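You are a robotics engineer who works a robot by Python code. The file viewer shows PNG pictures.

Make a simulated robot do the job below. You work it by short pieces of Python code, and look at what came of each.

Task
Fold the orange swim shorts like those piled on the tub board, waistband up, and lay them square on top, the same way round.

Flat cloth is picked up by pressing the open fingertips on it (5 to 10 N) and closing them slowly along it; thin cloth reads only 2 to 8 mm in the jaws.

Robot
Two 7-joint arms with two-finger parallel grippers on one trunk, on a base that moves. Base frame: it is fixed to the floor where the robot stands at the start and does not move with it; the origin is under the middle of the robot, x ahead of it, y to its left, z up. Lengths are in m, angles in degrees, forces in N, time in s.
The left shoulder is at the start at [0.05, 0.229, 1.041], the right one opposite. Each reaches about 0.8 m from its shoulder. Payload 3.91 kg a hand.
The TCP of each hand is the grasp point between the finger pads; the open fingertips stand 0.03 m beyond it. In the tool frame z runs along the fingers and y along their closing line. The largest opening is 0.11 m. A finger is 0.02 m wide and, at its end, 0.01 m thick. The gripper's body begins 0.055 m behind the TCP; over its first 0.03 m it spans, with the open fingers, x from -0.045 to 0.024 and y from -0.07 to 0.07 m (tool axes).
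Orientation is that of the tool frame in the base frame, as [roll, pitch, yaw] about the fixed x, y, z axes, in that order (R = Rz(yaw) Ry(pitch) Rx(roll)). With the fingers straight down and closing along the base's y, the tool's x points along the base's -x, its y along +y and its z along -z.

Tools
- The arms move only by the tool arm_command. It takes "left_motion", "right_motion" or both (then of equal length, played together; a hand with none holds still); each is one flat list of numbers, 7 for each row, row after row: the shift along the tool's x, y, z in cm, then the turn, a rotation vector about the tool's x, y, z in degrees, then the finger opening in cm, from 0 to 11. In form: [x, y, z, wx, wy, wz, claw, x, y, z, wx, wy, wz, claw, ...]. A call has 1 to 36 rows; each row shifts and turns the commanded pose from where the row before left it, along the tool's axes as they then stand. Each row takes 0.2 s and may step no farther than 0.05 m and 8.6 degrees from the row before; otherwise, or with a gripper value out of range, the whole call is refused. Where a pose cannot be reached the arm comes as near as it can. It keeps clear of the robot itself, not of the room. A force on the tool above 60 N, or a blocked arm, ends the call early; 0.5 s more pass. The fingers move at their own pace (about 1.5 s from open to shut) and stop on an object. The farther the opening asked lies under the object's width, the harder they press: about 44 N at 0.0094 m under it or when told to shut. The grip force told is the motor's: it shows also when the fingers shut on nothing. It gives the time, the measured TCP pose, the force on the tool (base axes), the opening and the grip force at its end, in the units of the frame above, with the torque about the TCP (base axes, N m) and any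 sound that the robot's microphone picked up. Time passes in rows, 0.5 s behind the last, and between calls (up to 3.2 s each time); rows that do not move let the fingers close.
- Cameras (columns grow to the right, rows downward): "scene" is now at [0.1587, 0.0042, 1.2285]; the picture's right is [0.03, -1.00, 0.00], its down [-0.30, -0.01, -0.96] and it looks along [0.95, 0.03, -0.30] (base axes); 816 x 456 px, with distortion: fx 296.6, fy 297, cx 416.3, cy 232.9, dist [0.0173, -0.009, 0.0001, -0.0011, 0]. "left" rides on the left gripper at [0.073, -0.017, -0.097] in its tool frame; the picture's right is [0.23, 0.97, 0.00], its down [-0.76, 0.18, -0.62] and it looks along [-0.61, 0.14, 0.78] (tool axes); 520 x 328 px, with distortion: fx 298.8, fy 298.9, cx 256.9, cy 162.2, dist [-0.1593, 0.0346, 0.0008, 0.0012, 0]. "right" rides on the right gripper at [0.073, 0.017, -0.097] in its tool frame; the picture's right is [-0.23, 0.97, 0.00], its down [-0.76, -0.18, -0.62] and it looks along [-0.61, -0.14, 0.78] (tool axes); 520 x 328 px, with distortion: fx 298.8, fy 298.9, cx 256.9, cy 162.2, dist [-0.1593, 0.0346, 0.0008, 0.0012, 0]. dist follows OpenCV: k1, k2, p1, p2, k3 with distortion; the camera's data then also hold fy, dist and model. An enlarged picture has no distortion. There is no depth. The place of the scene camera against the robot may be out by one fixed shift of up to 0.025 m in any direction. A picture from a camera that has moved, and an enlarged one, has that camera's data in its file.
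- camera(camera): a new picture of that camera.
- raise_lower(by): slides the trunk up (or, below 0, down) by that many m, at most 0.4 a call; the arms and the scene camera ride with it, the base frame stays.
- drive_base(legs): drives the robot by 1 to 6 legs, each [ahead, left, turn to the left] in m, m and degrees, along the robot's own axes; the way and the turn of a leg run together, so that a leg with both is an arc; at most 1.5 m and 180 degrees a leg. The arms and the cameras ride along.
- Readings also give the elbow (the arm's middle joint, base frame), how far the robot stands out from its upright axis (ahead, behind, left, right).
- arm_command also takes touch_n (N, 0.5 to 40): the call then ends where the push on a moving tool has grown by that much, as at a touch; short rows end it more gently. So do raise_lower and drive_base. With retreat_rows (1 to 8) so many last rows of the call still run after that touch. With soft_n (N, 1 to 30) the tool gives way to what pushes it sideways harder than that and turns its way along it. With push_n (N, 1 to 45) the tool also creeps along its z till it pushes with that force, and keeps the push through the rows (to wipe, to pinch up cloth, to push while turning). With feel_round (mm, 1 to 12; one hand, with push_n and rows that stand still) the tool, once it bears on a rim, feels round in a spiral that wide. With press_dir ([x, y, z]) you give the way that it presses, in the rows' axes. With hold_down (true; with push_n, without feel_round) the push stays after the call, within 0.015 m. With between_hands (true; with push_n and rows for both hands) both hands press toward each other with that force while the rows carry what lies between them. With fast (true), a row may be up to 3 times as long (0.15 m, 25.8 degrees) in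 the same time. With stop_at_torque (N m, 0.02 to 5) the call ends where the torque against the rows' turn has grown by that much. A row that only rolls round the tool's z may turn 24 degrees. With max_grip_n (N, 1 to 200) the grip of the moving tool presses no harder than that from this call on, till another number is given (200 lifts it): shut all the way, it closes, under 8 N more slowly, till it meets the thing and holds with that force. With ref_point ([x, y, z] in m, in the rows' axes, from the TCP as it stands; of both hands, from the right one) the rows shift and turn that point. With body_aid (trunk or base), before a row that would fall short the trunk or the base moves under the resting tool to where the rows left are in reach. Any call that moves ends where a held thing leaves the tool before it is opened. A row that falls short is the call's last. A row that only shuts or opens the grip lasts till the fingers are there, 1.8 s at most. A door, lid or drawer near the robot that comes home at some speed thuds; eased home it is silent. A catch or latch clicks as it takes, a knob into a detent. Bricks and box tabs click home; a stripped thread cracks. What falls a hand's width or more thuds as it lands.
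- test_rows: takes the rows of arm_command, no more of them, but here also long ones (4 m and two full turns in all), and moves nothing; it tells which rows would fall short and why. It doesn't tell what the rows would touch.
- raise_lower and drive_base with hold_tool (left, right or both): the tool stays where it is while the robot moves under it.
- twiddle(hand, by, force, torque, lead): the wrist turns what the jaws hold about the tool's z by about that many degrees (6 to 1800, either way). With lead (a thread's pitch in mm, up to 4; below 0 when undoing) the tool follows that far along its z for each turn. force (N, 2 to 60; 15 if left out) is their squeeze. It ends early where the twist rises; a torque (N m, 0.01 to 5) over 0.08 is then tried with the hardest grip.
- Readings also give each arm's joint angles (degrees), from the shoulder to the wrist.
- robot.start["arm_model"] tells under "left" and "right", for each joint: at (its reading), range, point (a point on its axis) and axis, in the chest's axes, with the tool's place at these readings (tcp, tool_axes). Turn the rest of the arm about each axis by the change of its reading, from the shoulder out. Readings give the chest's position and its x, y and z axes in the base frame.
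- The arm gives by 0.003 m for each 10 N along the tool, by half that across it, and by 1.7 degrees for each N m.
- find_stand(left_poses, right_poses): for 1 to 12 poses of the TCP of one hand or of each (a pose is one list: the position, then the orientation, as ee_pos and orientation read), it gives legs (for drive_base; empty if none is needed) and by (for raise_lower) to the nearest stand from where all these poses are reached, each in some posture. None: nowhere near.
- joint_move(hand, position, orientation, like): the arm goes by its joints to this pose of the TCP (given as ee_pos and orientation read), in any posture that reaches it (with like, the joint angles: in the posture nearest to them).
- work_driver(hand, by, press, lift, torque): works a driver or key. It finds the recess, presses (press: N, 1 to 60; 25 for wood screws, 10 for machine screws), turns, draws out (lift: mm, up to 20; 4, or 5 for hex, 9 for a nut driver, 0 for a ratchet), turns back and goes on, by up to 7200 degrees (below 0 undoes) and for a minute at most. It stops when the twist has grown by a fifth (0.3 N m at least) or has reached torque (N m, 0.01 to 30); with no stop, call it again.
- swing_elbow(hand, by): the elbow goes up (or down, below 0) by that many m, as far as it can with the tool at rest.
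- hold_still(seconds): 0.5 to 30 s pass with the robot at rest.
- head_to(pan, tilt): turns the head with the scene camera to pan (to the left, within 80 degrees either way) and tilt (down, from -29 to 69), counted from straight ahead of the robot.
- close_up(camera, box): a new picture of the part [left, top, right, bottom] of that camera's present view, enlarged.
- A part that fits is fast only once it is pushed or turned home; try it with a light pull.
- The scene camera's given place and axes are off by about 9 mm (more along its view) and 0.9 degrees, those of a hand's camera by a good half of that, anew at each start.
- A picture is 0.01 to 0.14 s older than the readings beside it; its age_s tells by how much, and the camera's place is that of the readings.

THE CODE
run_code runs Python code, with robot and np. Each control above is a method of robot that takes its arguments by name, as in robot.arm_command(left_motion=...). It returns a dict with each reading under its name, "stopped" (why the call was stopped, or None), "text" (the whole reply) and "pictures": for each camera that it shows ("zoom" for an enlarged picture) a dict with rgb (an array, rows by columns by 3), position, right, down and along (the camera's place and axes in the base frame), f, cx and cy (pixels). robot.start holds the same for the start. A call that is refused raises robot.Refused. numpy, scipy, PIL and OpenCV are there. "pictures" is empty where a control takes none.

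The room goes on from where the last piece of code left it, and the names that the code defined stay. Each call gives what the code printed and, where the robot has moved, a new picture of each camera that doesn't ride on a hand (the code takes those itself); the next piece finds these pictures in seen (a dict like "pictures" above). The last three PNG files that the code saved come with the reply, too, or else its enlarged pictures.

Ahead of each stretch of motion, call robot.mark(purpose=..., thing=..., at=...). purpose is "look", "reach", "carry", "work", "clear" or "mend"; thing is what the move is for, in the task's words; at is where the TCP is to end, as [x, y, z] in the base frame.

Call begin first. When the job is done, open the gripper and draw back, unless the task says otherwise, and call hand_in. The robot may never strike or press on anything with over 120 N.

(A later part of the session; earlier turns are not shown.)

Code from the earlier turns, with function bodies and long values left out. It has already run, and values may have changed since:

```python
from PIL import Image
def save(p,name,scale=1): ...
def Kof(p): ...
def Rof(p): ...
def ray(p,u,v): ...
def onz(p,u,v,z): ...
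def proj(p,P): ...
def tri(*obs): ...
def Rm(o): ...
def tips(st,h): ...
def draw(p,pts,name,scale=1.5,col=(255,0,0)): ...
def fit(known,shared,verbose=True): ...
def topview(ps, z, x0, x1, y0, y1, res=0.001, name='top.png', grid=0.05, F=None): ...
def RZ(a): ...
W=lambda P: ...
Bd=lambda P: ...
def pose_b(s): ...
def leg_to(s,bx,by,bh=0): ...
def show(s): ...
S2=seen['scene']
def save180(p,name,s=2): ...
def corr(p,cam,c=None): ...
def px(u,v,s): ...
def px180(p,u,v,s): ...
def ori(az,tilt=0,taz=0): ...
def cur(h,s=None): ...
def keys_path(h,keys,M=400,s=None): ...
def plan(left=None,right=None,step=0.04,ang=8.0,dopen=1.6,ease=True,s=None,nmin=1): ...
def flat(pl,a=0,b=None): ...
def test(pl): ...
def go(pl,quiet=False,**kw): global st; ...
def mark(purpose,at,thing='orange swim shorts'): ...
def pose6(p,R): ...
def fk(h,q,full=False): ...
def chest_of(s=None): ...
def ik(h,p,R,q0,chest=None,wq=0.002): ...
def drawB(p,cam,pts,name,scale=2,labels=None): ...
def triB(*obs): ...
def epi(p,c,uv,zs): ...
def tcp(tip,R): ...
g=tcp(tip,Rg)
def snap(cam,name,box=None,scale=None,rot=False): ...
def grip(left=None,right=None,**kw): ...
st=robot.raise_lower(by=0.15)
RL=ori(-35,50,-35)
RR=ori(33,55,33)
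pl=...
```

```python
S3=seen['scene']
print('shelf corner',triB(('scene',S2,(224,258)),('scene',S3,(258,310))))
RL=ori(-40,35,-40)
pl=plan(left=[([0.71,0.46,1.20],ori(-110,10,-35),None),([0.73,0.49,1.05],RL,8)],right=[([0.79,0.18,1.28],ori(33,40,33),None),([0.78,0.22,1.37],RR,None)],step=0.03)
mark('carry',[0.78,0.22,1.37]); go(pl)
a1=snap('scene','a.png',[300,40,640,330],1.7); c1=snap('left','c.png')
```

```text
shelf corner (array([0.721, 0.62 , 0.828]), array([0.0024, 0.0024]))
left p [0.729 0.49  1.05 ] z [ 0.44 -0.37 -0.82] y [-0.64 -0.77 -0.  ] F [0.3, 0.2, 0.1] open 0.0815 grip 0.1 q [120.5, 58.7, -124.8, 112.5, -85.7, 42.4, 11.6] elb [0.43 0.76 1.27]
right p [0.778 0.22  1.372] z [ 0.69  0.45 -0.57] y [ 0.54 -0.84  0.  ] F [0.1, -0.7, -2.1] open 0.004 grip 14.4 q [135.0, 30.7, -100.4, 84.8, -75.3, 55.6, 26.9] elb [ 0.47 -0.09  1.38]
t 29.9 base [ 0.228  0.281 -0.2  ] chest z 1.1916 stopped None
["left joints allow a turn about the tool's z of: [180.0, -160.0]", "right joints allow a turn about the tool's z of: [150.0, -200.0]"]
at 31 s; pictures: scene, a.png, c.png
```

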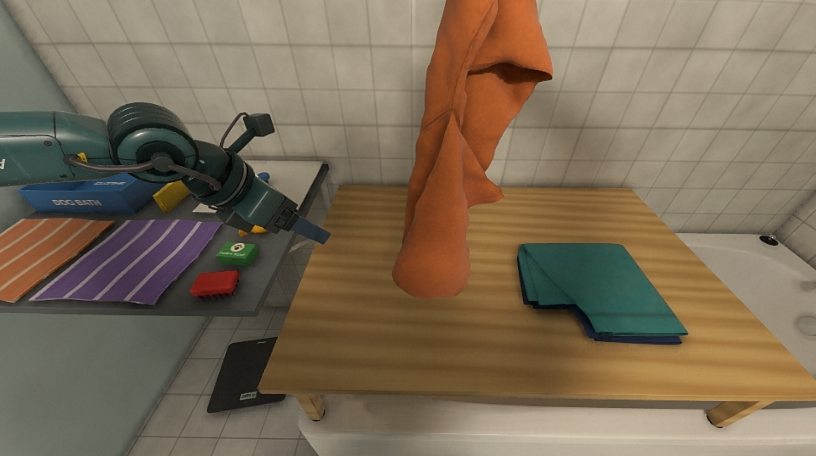

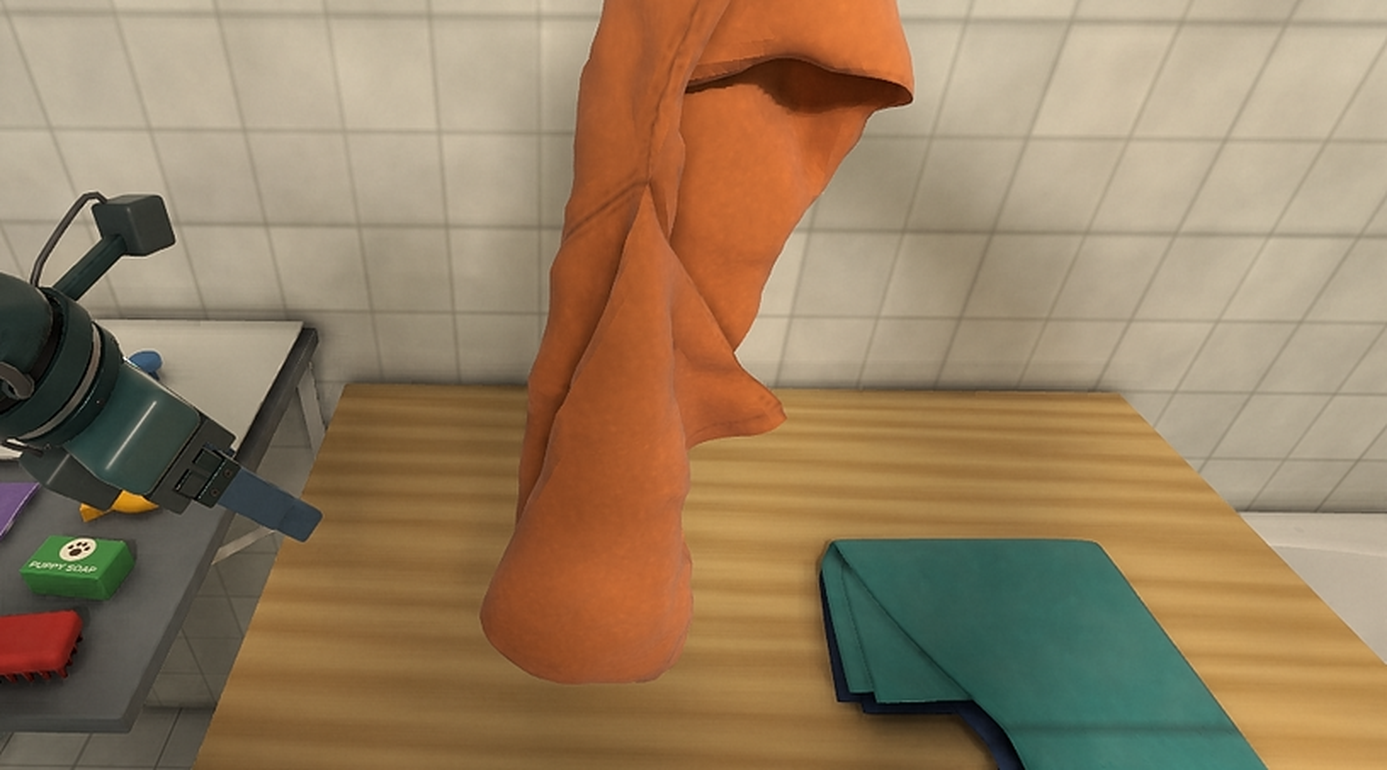

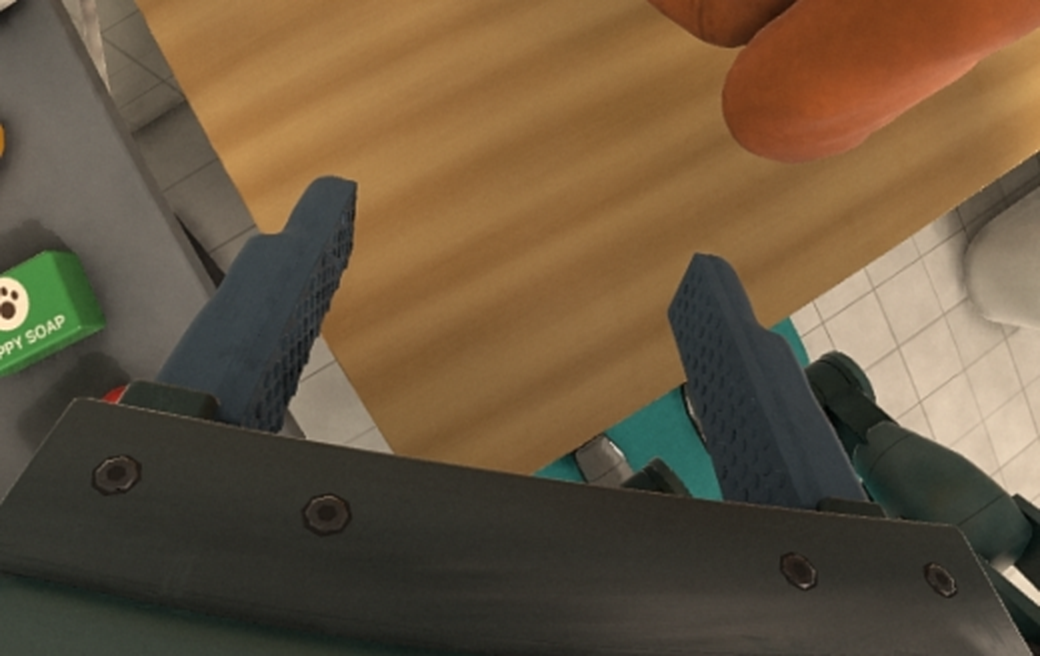

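```python
RR=ori(168,42,50); RL=ori(-55,78,-55)
print(ik('right',[0.80,0.20,1.36],RR,st['right_joint angles']),ik('left',[0.76,0.47,1.05],RL,st['left_joint angles']))
pl=plan(left=[([0.745,0.48,1.05],ori(-48,56,-48),None),([0.76,0.47,1.05],RL,None)],right=[([0.79,0.21,1.37],ori(100,48,42),None),([0.80,0.20,1.36],RR,None)],step=0.03)
test(pl)
mark('work',[0.80,0.20,1.36]); go(pl)
a1=snap('scene','a.png',[280,0,640,330],1.7); c1=snap('left','c.png')
```

```text
(array([ 121.6,   25.3,  -83.2,   63. ,  -67.6,   78.3, -123. ]), 0.0, 0.0, array([ 0.52, -0.06,  1.34])) (array([ 53.4,  65.6, -63.5, 104.9, -41.9,  20.2, -66.3]), 0.0, 0.0, array([0.4 , 0.78, 1.11]))
18 rows: every row is in reach
left p [0.76 0.47 1.05] z [ 0.56 -0.8  -0.21] y [-0.82 -0.57  0.  ] F [0.4, 0.5, 0.2] open 0.0815 grip 0.1 q [62.2, 66.8, -74.2, 104.4, -30.2, 18.6, -75.4] elb [0.4  0.79 1.13]
right p [0.801 0.199 1.36 ] z [ 0.43  0.52 -0.74] y [0.06 0.8  0.6 ] F [-0.1, -1.1, -1.8] open 0.004 grip 14.8 q [121.4, 25.0, -83.0, 62.5, -67.7, 78.3, -123.0] elb [ 0.52 -0.06  1.34]
t 37.8 base [ 0.228  0.281 -0.2  ] chest z 1.1909 stopped None
["left joints allow a turn about the tool's z of: [120.0, -320.0]", "right joints allow a turn about the tool's z of: [320.0, -50.0]"]
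at 39 s; pictures: scene, a.png, c.png
```

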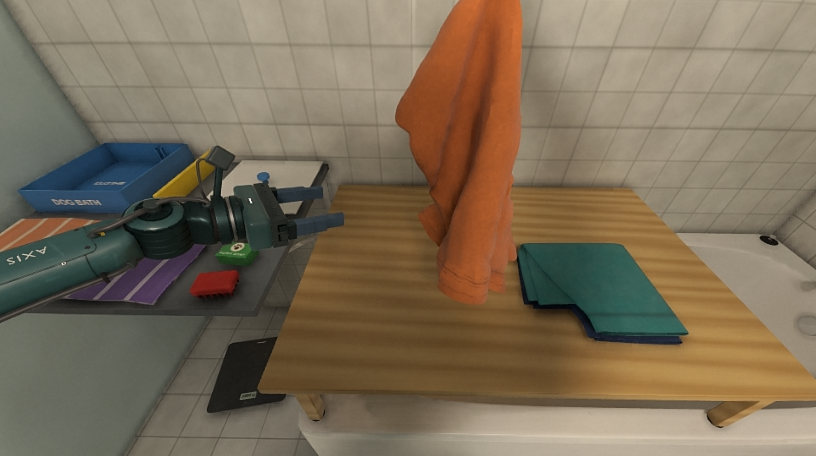

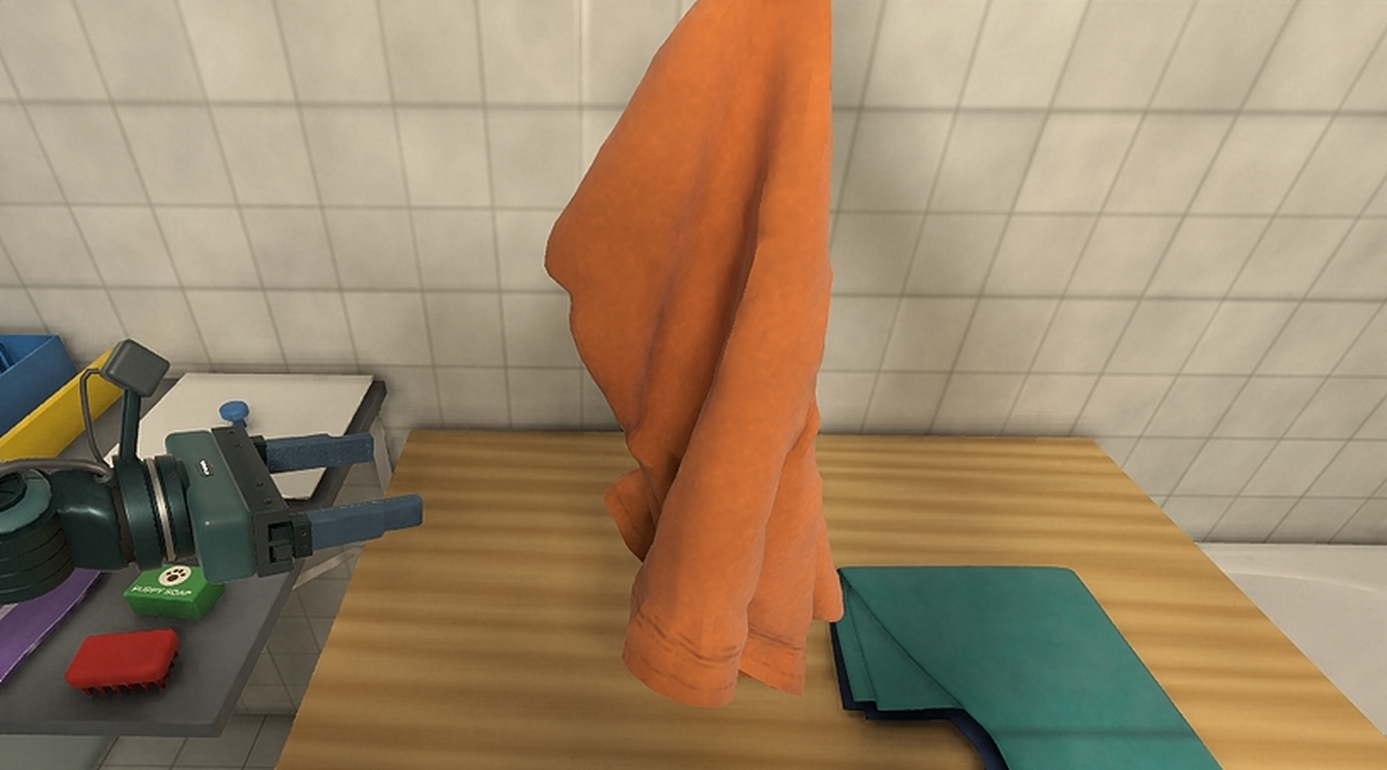

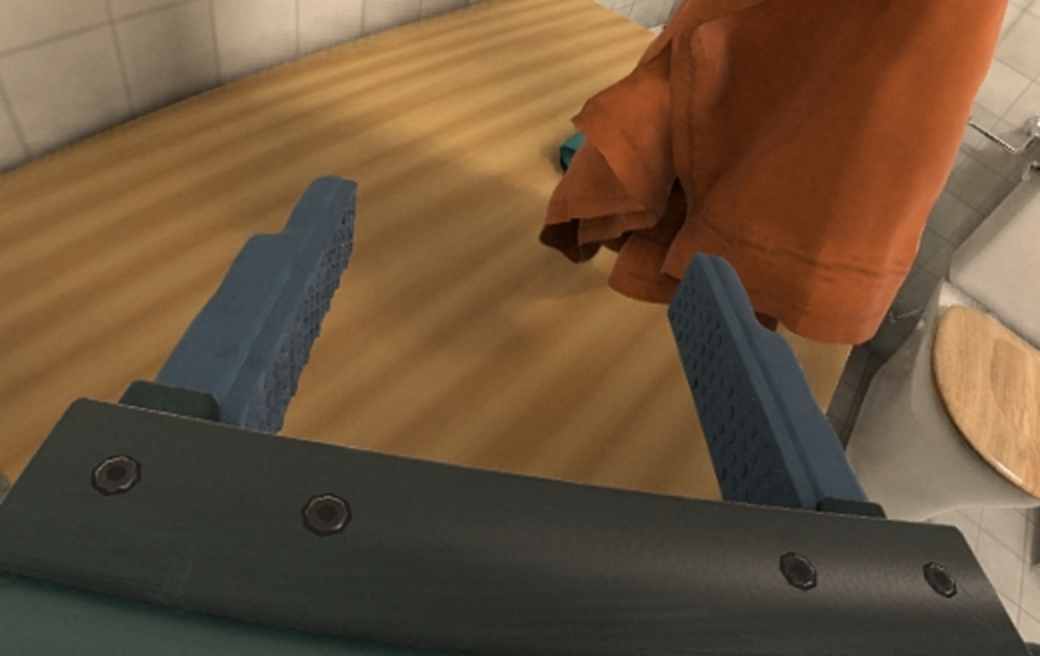

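```python
a2=snap('scene','a.png',[390,190,560,315],1.7); c2=snap('left','b.png',[250,0,490,185],2.6)
```

```text
at 44 s; pictures: a.png, b.png
```

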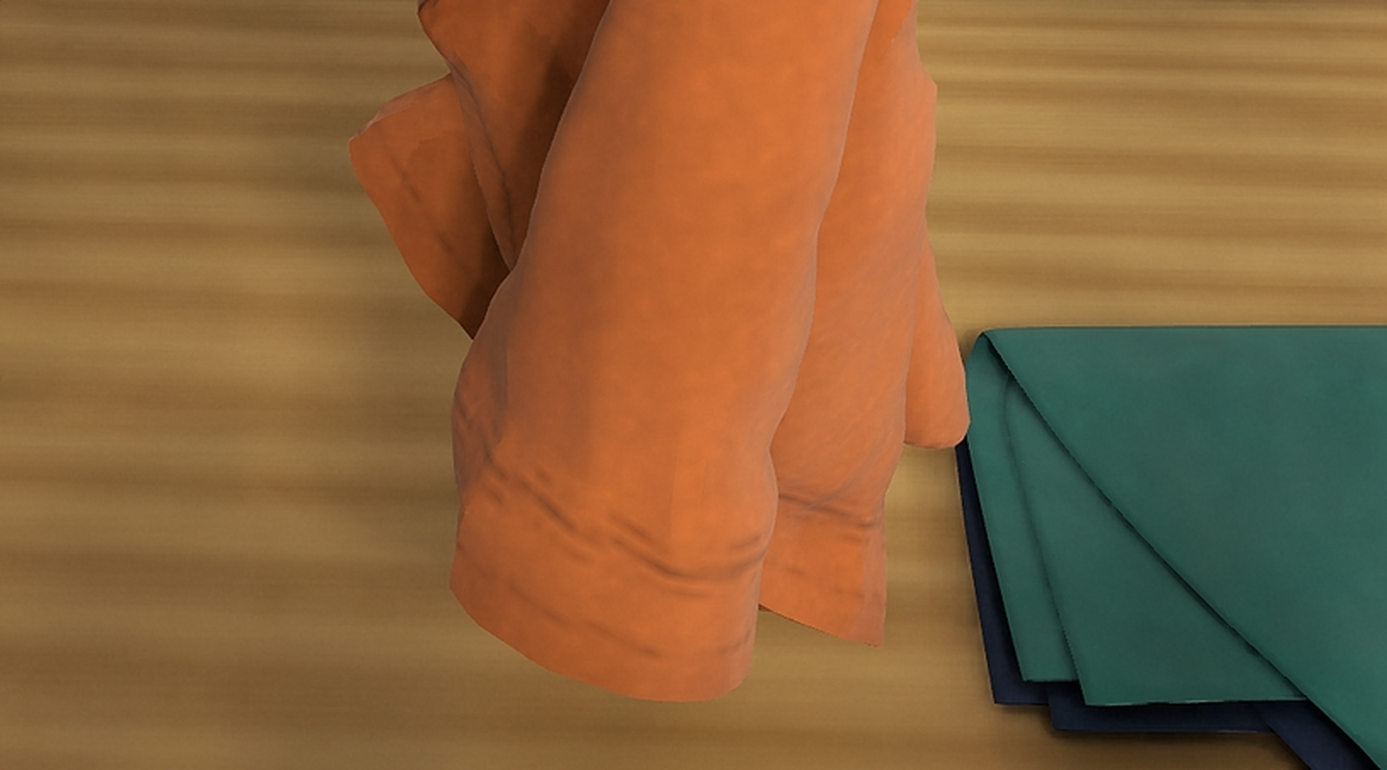

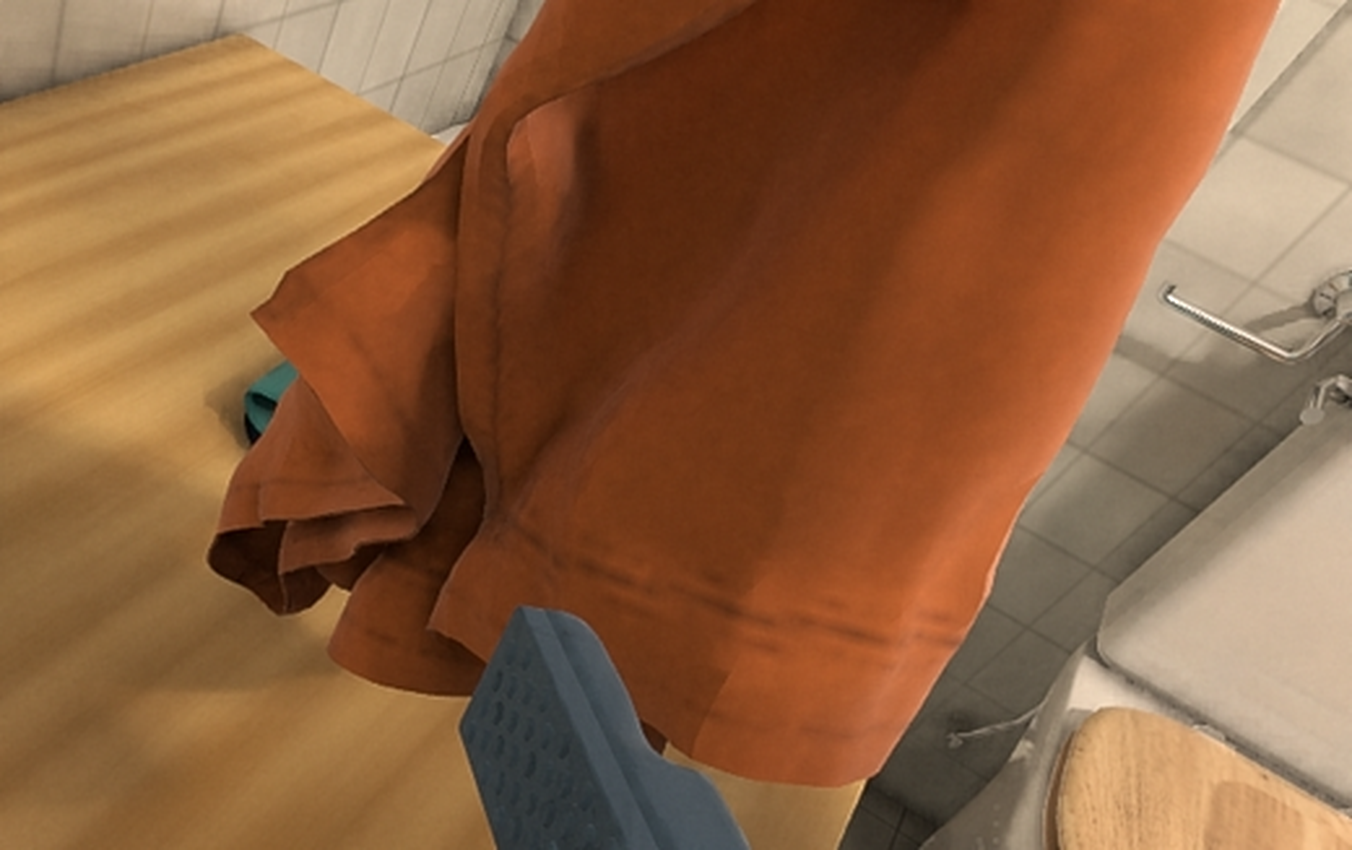

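```python
print('hemB',triB(('scene',a2,px(350,145,1.7)),('left',c2,px(252,315,2.6))))
print('crease bottom',triB(('scene',a2,px(450,585,1.7)),('left',c2,px(697,755,2.6))))
print('crease top',triB(('scene',a2,px(500,440,1.7)),('left',c2,px(755,590,2.6))))
print('crease2',triB(('scene',a2,px(672,575,1.7)),('left',c2,px(895,640,2.6))))
print('cornerB?',triB(('scene',a2,px(883,645,1.7)),('left',c2,px(662,752,2.6))))
zs=[0.86,0.88,0.90,0.92,0.94,0.96]
E=epi(c2,'left',px(430,626,2.6),zs); E2=epi(c2,'left',px(495,515,2.6),[0.92,0.94,0.96,0.98,1.0]); E3=epi(c2,'left',px(330,650,2.6),[0.82,0.84,0.86,0.88,0.90])
print(np.round(E,3),np.round(E2,3),np.round(E3,3))
drawB(a2,'scene',E+E2+E3,'a.png',1.7,zs+[0.92,0.94,0.96,0.98,1.0]+[0.82,0.84,0.86,0.88,0.90])
zs=[0.82,0.84,0.86,0.88,0.90,0.92]
E=epi(a2,'scene',px(883,645,1.7),zs)+epi(a2,'scene',px(450,585,1.7),zs)+epi(a2,'scene',px(700,702,1.7),zs)
print(np.round(E,3))
drawB(c2,'left',E,'b.png',2.6,zs*3)
c3=snap('right','c.png')
```

```text
hemB (array([0.845, 0.298, 0.988]), array([0.006, 0.006]))
crease bottom (array([0.7  , 0.27 , 0.938]), array([0.0006, 0.0006]))
crease top (array([0.715, 0.258, 0.979]), array([0.0007, 0.0007]))
crease2 (array([0.678, 0.217, 0.966]), array([0.0028, 0.0028]))
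cornerB? (array([0.711, 0.15 , 0.866]), array([0.026, 0.026]))
[[0.79  0.192 0.86 ]
 [0.786 0.217 0.88 ]
 [0.782 0.242 0.9  ]
 [0.778 0.266 0.92 ]
 [0.774 0.291 0.94 ]
 [0.77  0.316 0.96 ]] [[0.788 0.201 0.92 ]
 [0.783 0.232 0.94 ]
 [0.778 0.263 0.96 ]
 [0.773 0.294 0.98 ]
 [0.768 0.324 1.   ]] [[0.821 0.19  0.82 ]
 [0.815 0.212 0.84 ]
 [0.81  0.234 0.86 ]
 [0.804 0.256 0.88 ]
 [0.799 0.278 0.9  ]]
[[0.775 0.113 0.82 ]
 [0.759 0.12  0.84 ]
 [0.743 0.127 0.86 ]
 [0.728 0.135 0.88 ]
 [0.712 0.142 0.9  ]
 [0.696 0.149 0.92 ]
 [0.799 0.262 0.82 ]
 [0.782 0.263 0.84 ]
 [0.765 0.265 0.86 ]
 [0.749 0.266 0.88 ]
 [0.732 0.268 0.9  ]
 [0.716 0.269 0.92 ]
 [0.75  0.18  0.82 ]
 [0.735 0.184 0.84 ]
 [0.72  0.189 0.86 ]
 [0.706 0.193 0.88 ]
 [0.691 0.198 0.9  ]
 [0.676 0.203 0.92 ]]
at 44 s; pictures: a.png, b.png, c.png
```

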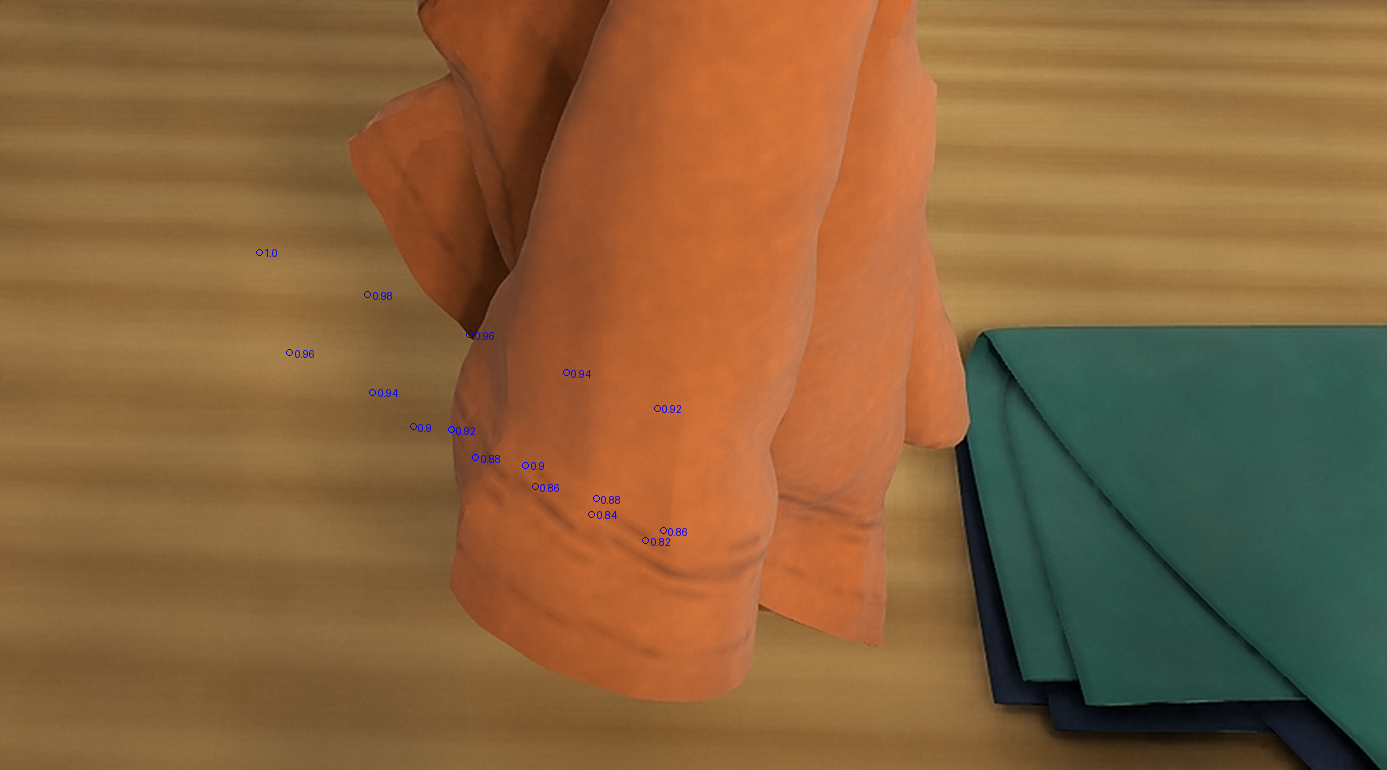

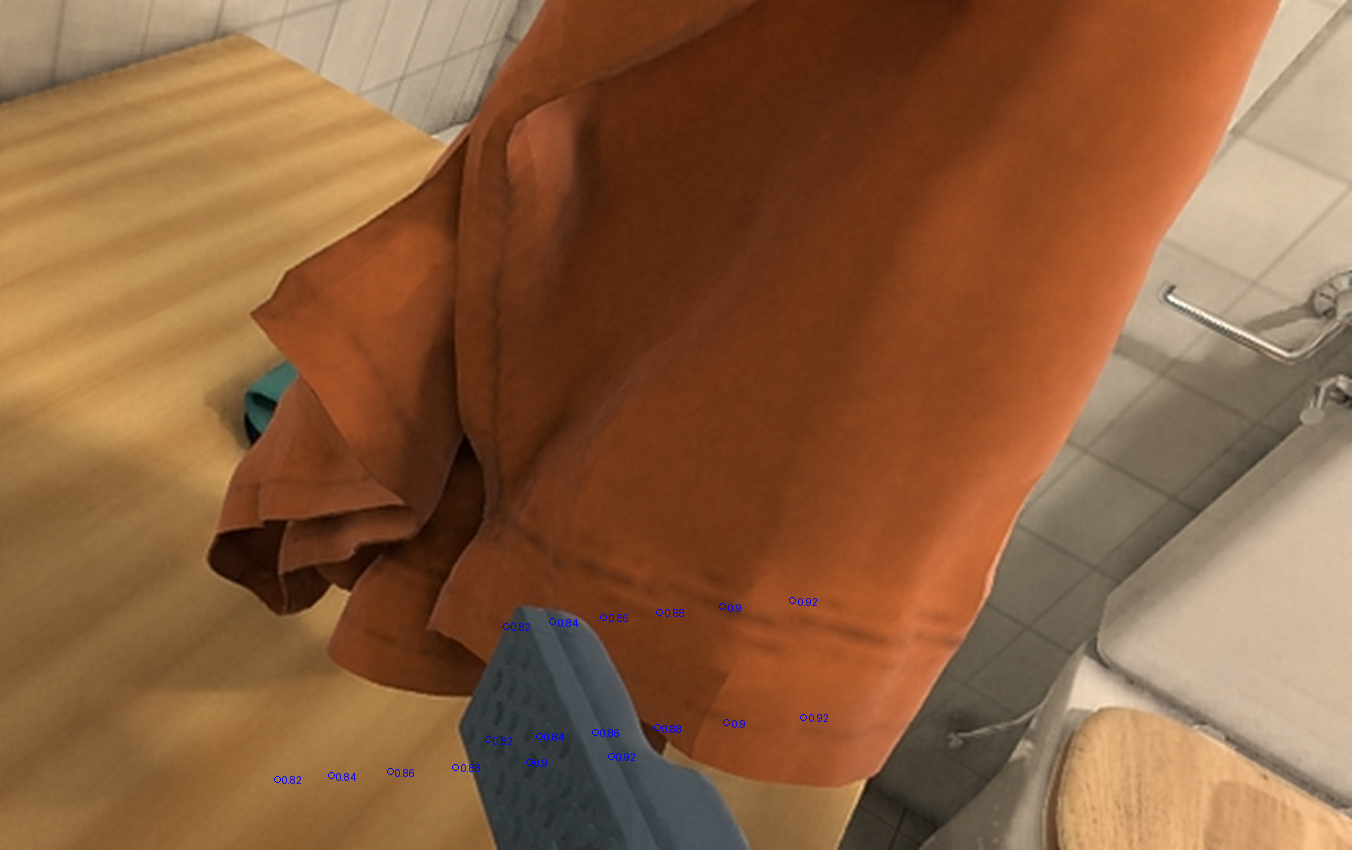

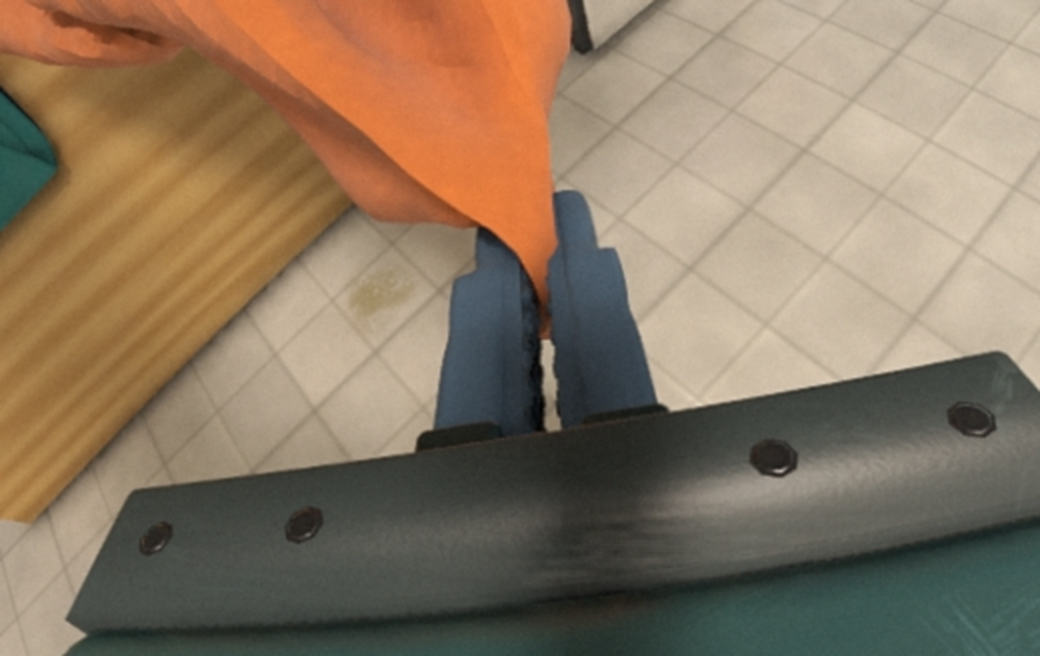

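```python
RR=ori(68,60,42); RL=ori(-50,108,-50)
print(ik('right',[0.80,0.18,1.46],RR,st['right_joint angles']),ik('left',[0.67,0.40,0.98],RL,st['left_joint angles']))
pl=plan(left=[([0.67,0.40,0.98],RL,7)],right=[([0.80,0.18,1.46],RR,None)],step=0.03,ang=7)
test(pl)
mark('reach',[0.67,0.40,0.98]); go(pl)
```

```text
(array([132.4,  28.9, -90.2,  62.9, -63. ,  63.8, -25.9]), 0.0, 0.0, array([ 0.48, -0.08,  1.38])) (array([  -3.1,   32.5,  -21.2,  109.2,  -24.3,   26.5, -122.8]), 0.0, 0.0, array([0.28, 0.67, 0.92]))
16 rows: every row is in reach
left p [0.67  0.399 0.98 ] z [ 0.61 -0.73  0.31] y [-0.77 -0.64 -0.  ] F [0.4, 1.1, 0.6] open 0.0695 grip 0.1 q [-1.2, 35.6, -24.5, 108.7, -15.4, 25.9, -130.1] elb [0.29 0.68 0.93]
right p [0.8  0.18 1.46] z [ 0.65  0.58 -0.5 ] y [ 0.76 -0.52  0.38] F [0.0, -0.8, -1.9] open 0.004 grip 15.7 q [132.3, 28.6, -90.1, 62.8, -63.5, 63.6, -25.5] elb [ 0.49 -0.08  1.38]
t 47.5 base [ 0.228  0.281 -0.2  ] chest z 1.1907 stopped None
["left joints allow a turn about the tool's z of: [80.0, -360.0]", "right joints allow a turn about the tool's z of: [220.0, -150.0]"]
at 48 s; pictures: scene
```

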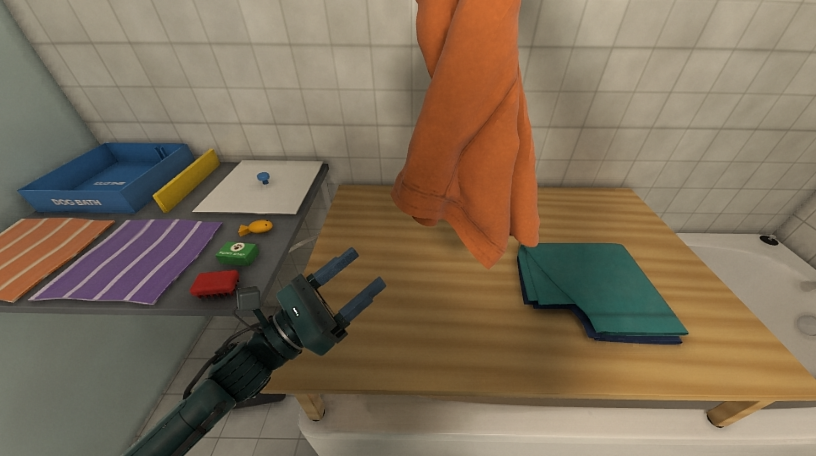

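```python
a2=snap('scene','a.png',[340,130,560,290],1.7); c2=snap('left','b.png',None,2.6)
```

```text
at 49 s; pictures: a.png, b.png
```

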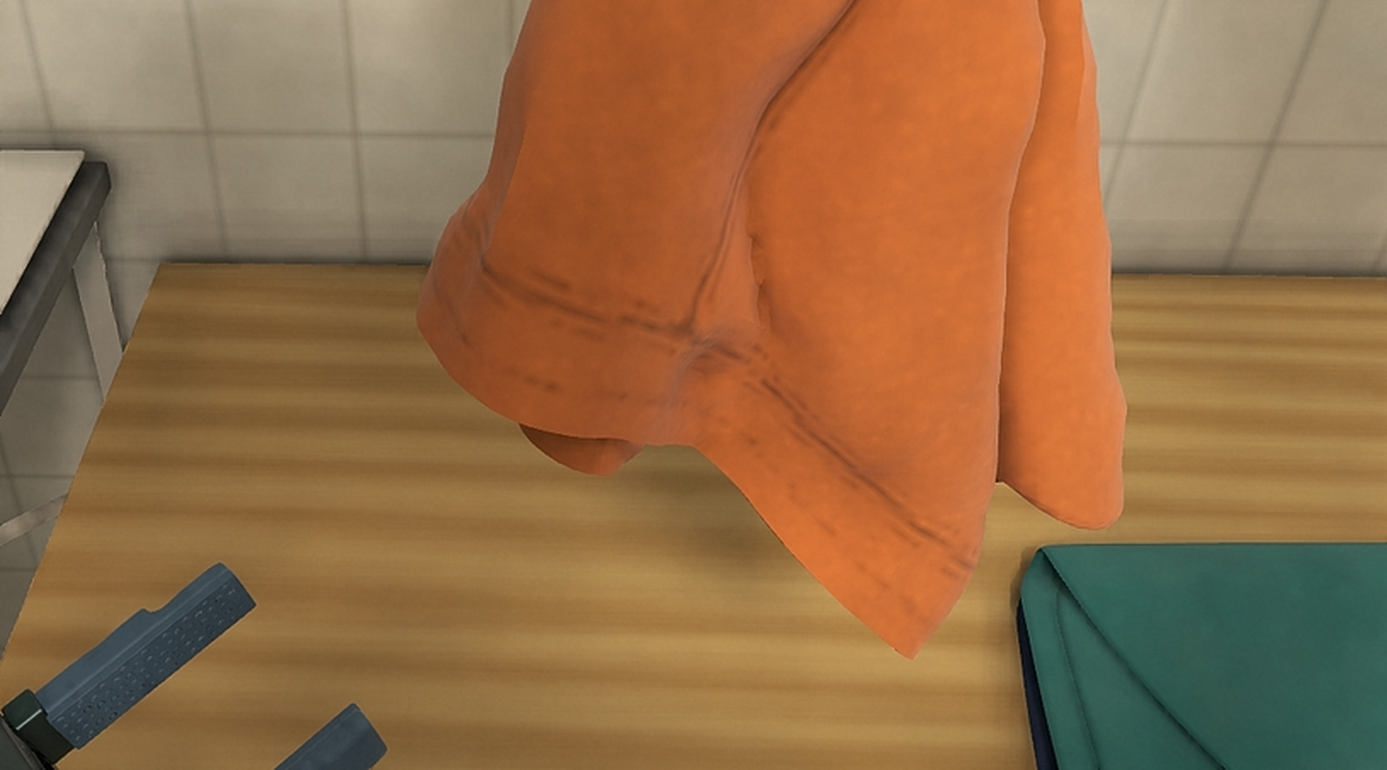

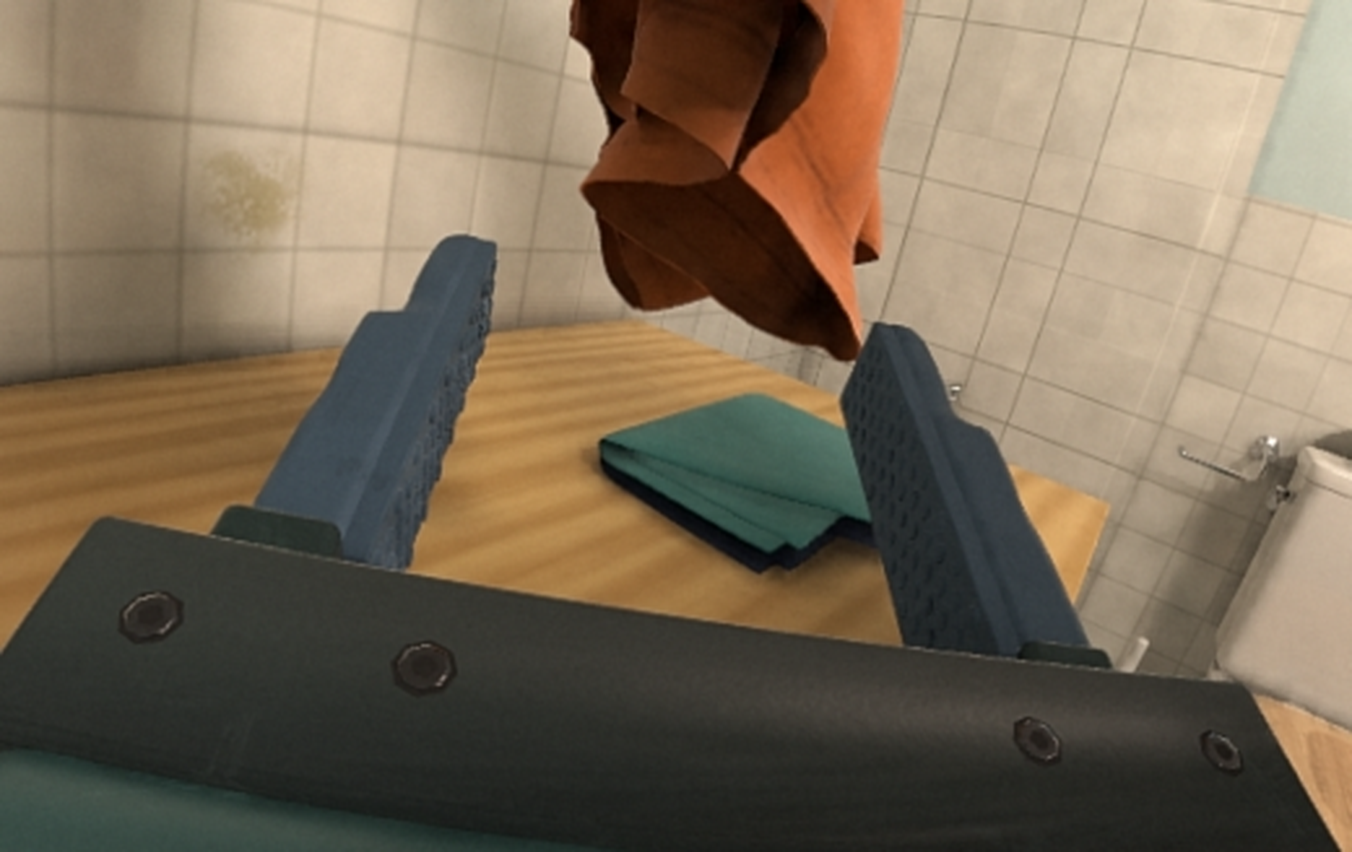

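```python
a2=snap('scene','a.png',[400,180,550,280],1.7); c2=snap('left','b.png',[200,0,380,160],2.6)
```

```text
at 49 s; pictures: a.png, b.png
```

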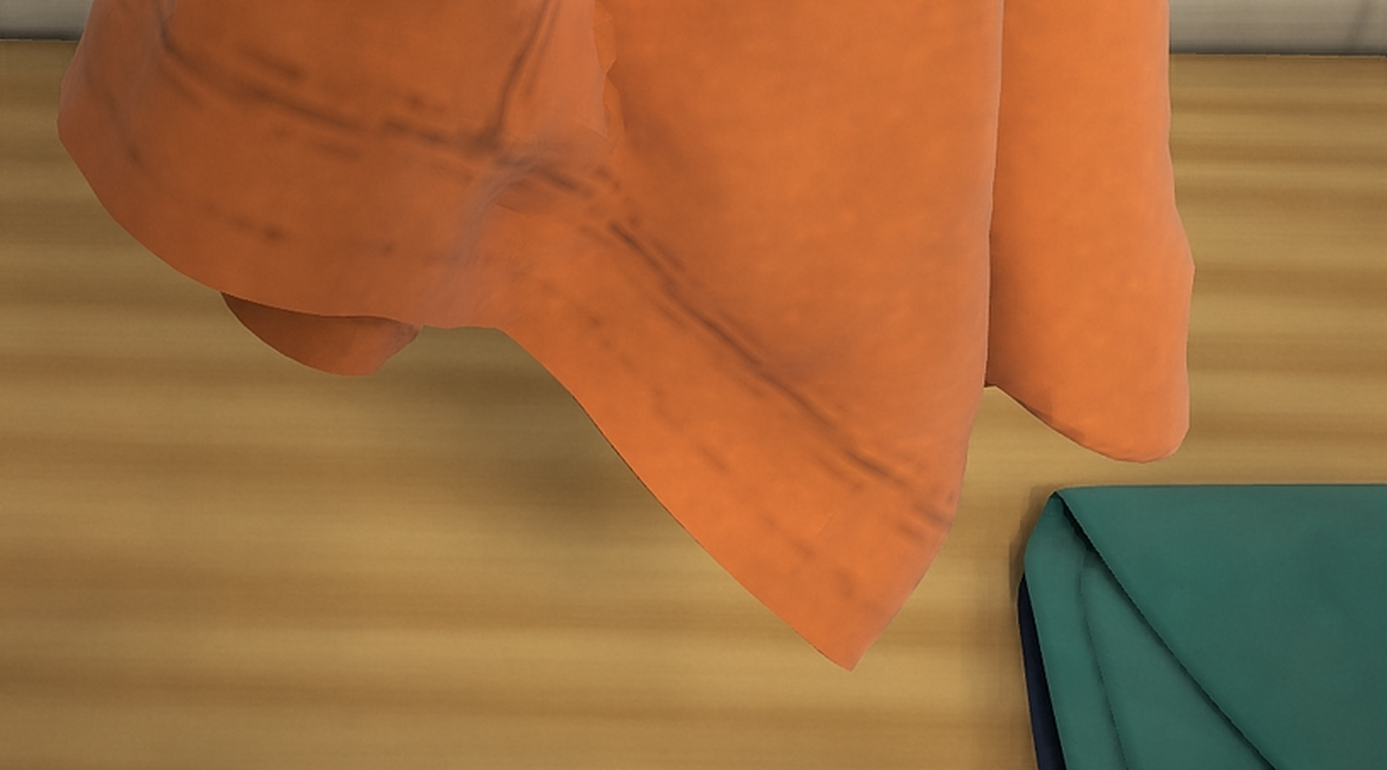

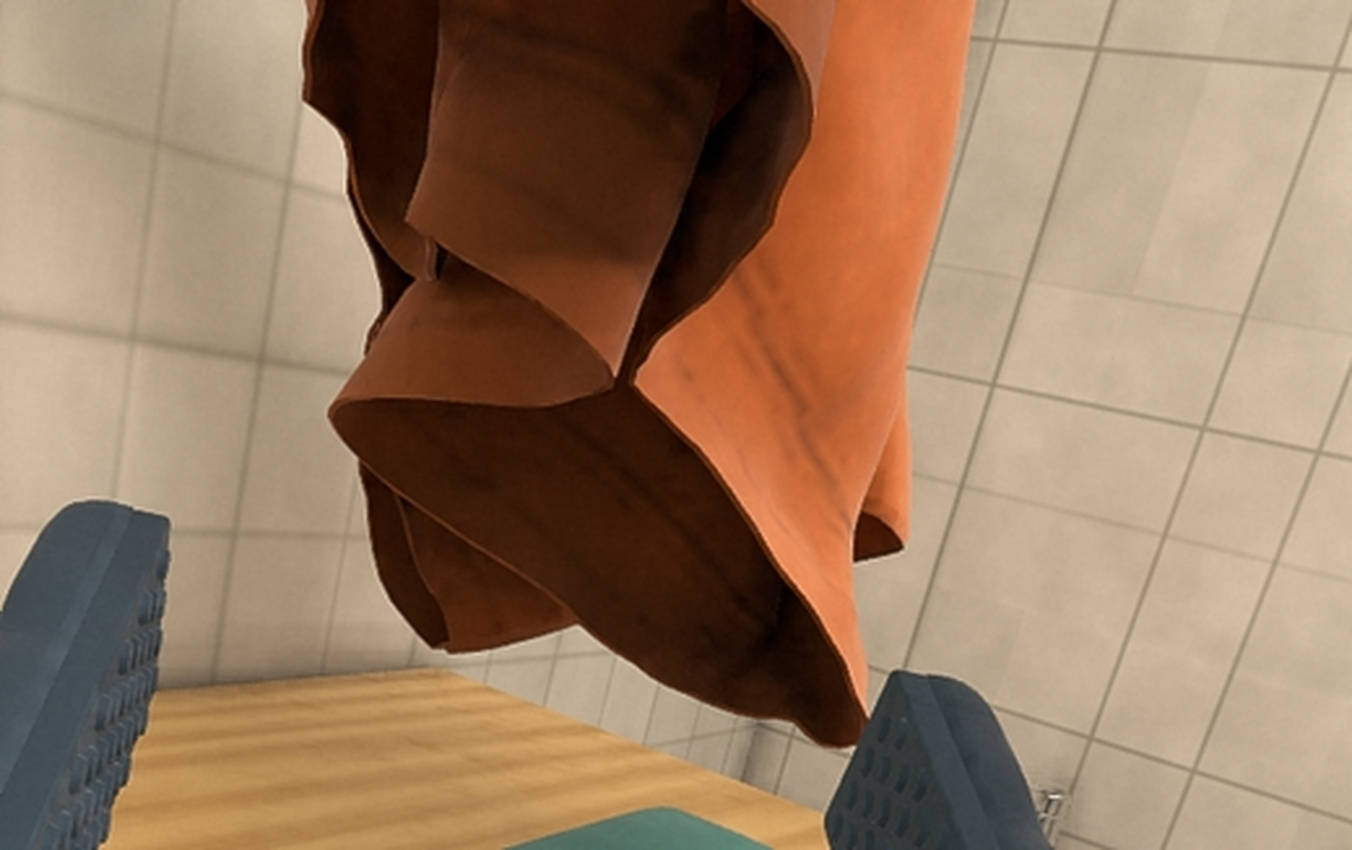

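```python
def dense(pl,n=12):
    pl=np.array(pl,float); return np.concatenate([np.linspace(pl[i],pl[i+1],n,endpoint=False) for i in range(len(pl)-1)]+[pl[-1:]])
def match(pa,ca,A,sa,pb,cb,Bp,sb):
    qa=corr(pa,ca); qb=corr(pb,cb); D=dense(Bp); out=[]
    for u,v in A:
        c=[tri((qa,*px(u,v,sa)),(qb,*px(*d,sb))) for d in D]; i=int(np.argmin([e[1][0] for e in c]))
        out.append(Bd(c[i][0])); print((u,v),np.round(D[i]),np.round(out[-1],3),round(c[i][1][0],4))
    return np.array(out)
front=match(a2,'scene',[(300,314),(420,326),(500,330),(575,395),(650,495),(750,590),(850,668)],1.7,c2,'left',[(750,5),(805,70),(810,130),(770,225),(720,290),(660,335),(635,385),(690,440),(740,520),(790,590),(835,650),(868,725),(850,745)],2.6)
print(np.cumsum(np.linalg.norm(np.diff(front,axis=0),axis=1)))
print('back bend',triB(('scene',a2,px(350,375,1.7)),('left',c2,px(330,415,2.6))))
for uv in ((850,745),(790,725),(680,690),(580,625)):
    o,w=ray(corr(c2,'left'),*px(*uv,2.6)); print(uv,[np.round(Bd(o+w*d),3) for d in (0.30,0.33,0.36,0.39)])
im=np.array(c2['rgb']).astype(float); im=255*(im/255)**0.5
Image.fromarray(im.astype(np.uint8)).resize((1352,850),Image.LANCZOS).save('a.png')
```

```text
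(300, 314) [807.  90.] [0.719 0.292 1.061] 0.0001
(420, 326) [780. 201.] [0.731 0.268 1.049] 0.0001
(500, 330) [680. 320.] [0.754 0.249 1.03 ] 0.0
(575, 395) [685. 435.] [0.757 0.231 1.01 ] 0.0001
(650, 495) [757. 543.] [0.744 0.214 0.992] 0.0001
(750, 590) [824. 635.] [0.733 0.191 0.975] 0.0002
(850, 668) [865. 719.] [0.727 0.167 0.956] 0.0003
[0.0291 0.065  0.092  0.1196 0.1501 0.1813]
back bend (array([0.794, 0.283, 0.994]), array([0.0089, 0.0089]))
(850, 745) [array([0.71, 0.22, 0.96]), array([0.72 , 0.192, 0.954]), array([0.729, 0.164, 0.948]), array([0.739, 0.136, 0.942])]
(790, 725) [array([0.722, 0.224, 0.961]), array([0.733, 0.197, 0.955]), array([0.743, 0.169, 0.949]), array([0.754, 0.142, 0.943])]
(680, 690) [array([0.743, 0.233, 0.962]), array([0.756, 0.207, 0.956]), array([0.769, 0.18 , 0.95 ]), array([0.782, 0.154, 0.944])]
(580, 625) [array([0.764, 0.242, 0.97 ]), array([0.779, 0.217, 0.965]), array([0.794, 0.192, 0.96 ]), array([0.809, 0.166, 0.954])]
at 49 s; pictures: a.png
```

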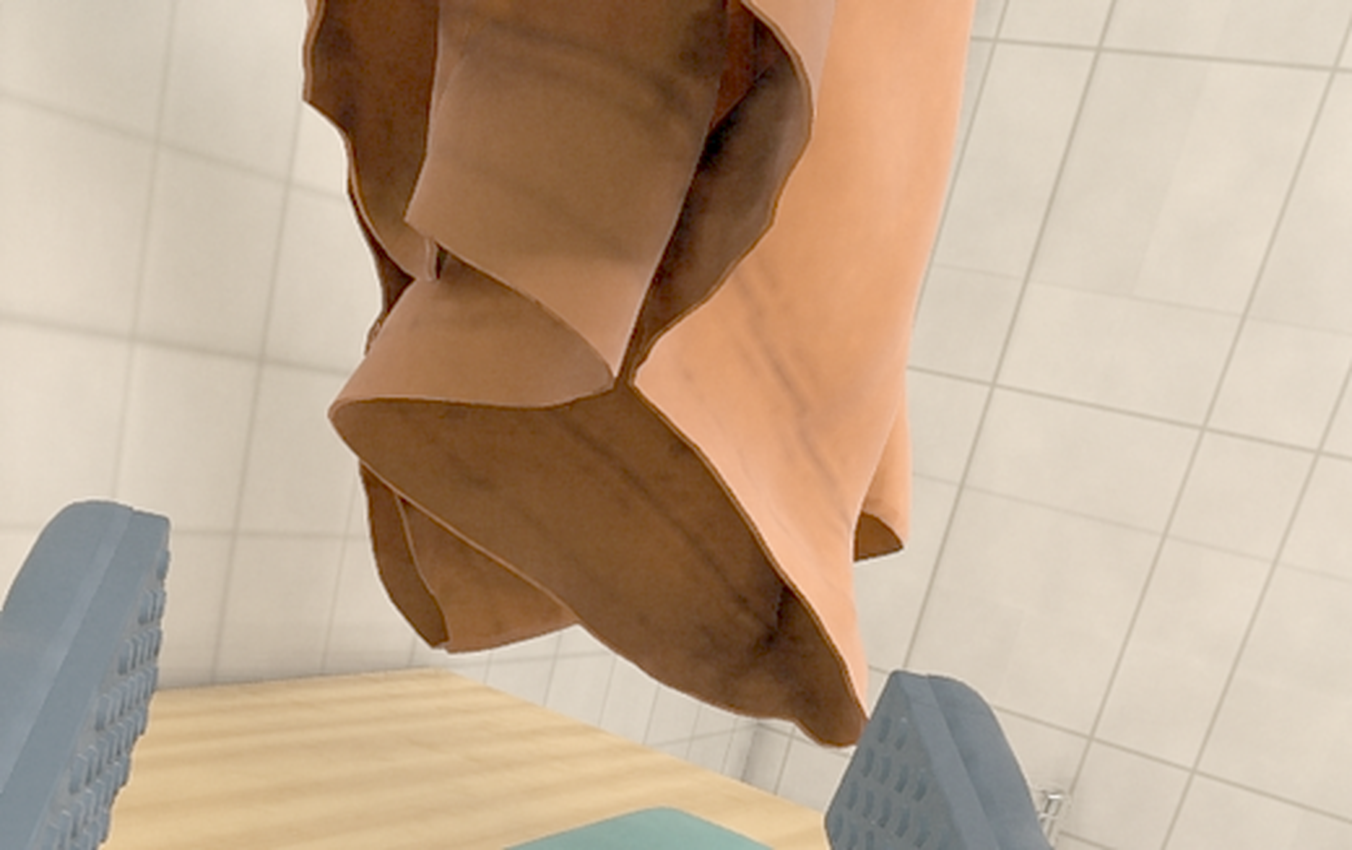

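```python
sh=np.array([-0.09,0.10,0.075])
RL=ori(-102,148,-102); print(np.round(RL,2))
u=np.array([0.1,-0.45,0.88]); w=np.array([0.3,0.75,0.58])
tipL=np.array([0.735,0.165,0.95])+sh+0.035*u+0.018*w; gL=tcp(tipL,RL); pre=gL-0.06*RL[:,2]+[0,0.02,0.0]
print(gL,pre)
print(ik('left',gL,RL,st['left_joint angles']),ik('left',pre,RL,st['left_joint angles']),ik('right',cur('right')[0]+sh,RR,st['right_joint angles']))
pl=plan(left=[(pre,RL,7.5)],right=[(cur('right')[0]+sh,RR,None)],step=0.02,ang=6); test(pl)
print('wrist',pre-0.19*RL[:,2])
```

```text
[[ 0.18 -0.98 -0.11]
 [ 0.83  0.21 -0.52]
 [ 0.53  0.    0.85]]
[0.6572 0.2783 1.0408] [0.6638 0.3294 0.9899]
(array([  25.4,    7.2,  -39.5,   69.8,   -8.7,   82. , -110.5]), 0.0, 0.0, array([0.43, 0.54, 0.92])) (array([  25.1,    9.4,  -37.1,   59.4,   -8.3,   94.3, -109.5]), 0.0, 0.0, array([0.42, 0.55, 0.92])) (array([144.1,  16.5, -88.7,  59.1, -62. ,  69.2, -12.2]), 0.0, 0.0, array([ 0.45, -0.02,  1.44]))
12 rows: every row is in reach
wrist [0.6847 0.4279 0.8288]
at 49 s; pictures: scene
```

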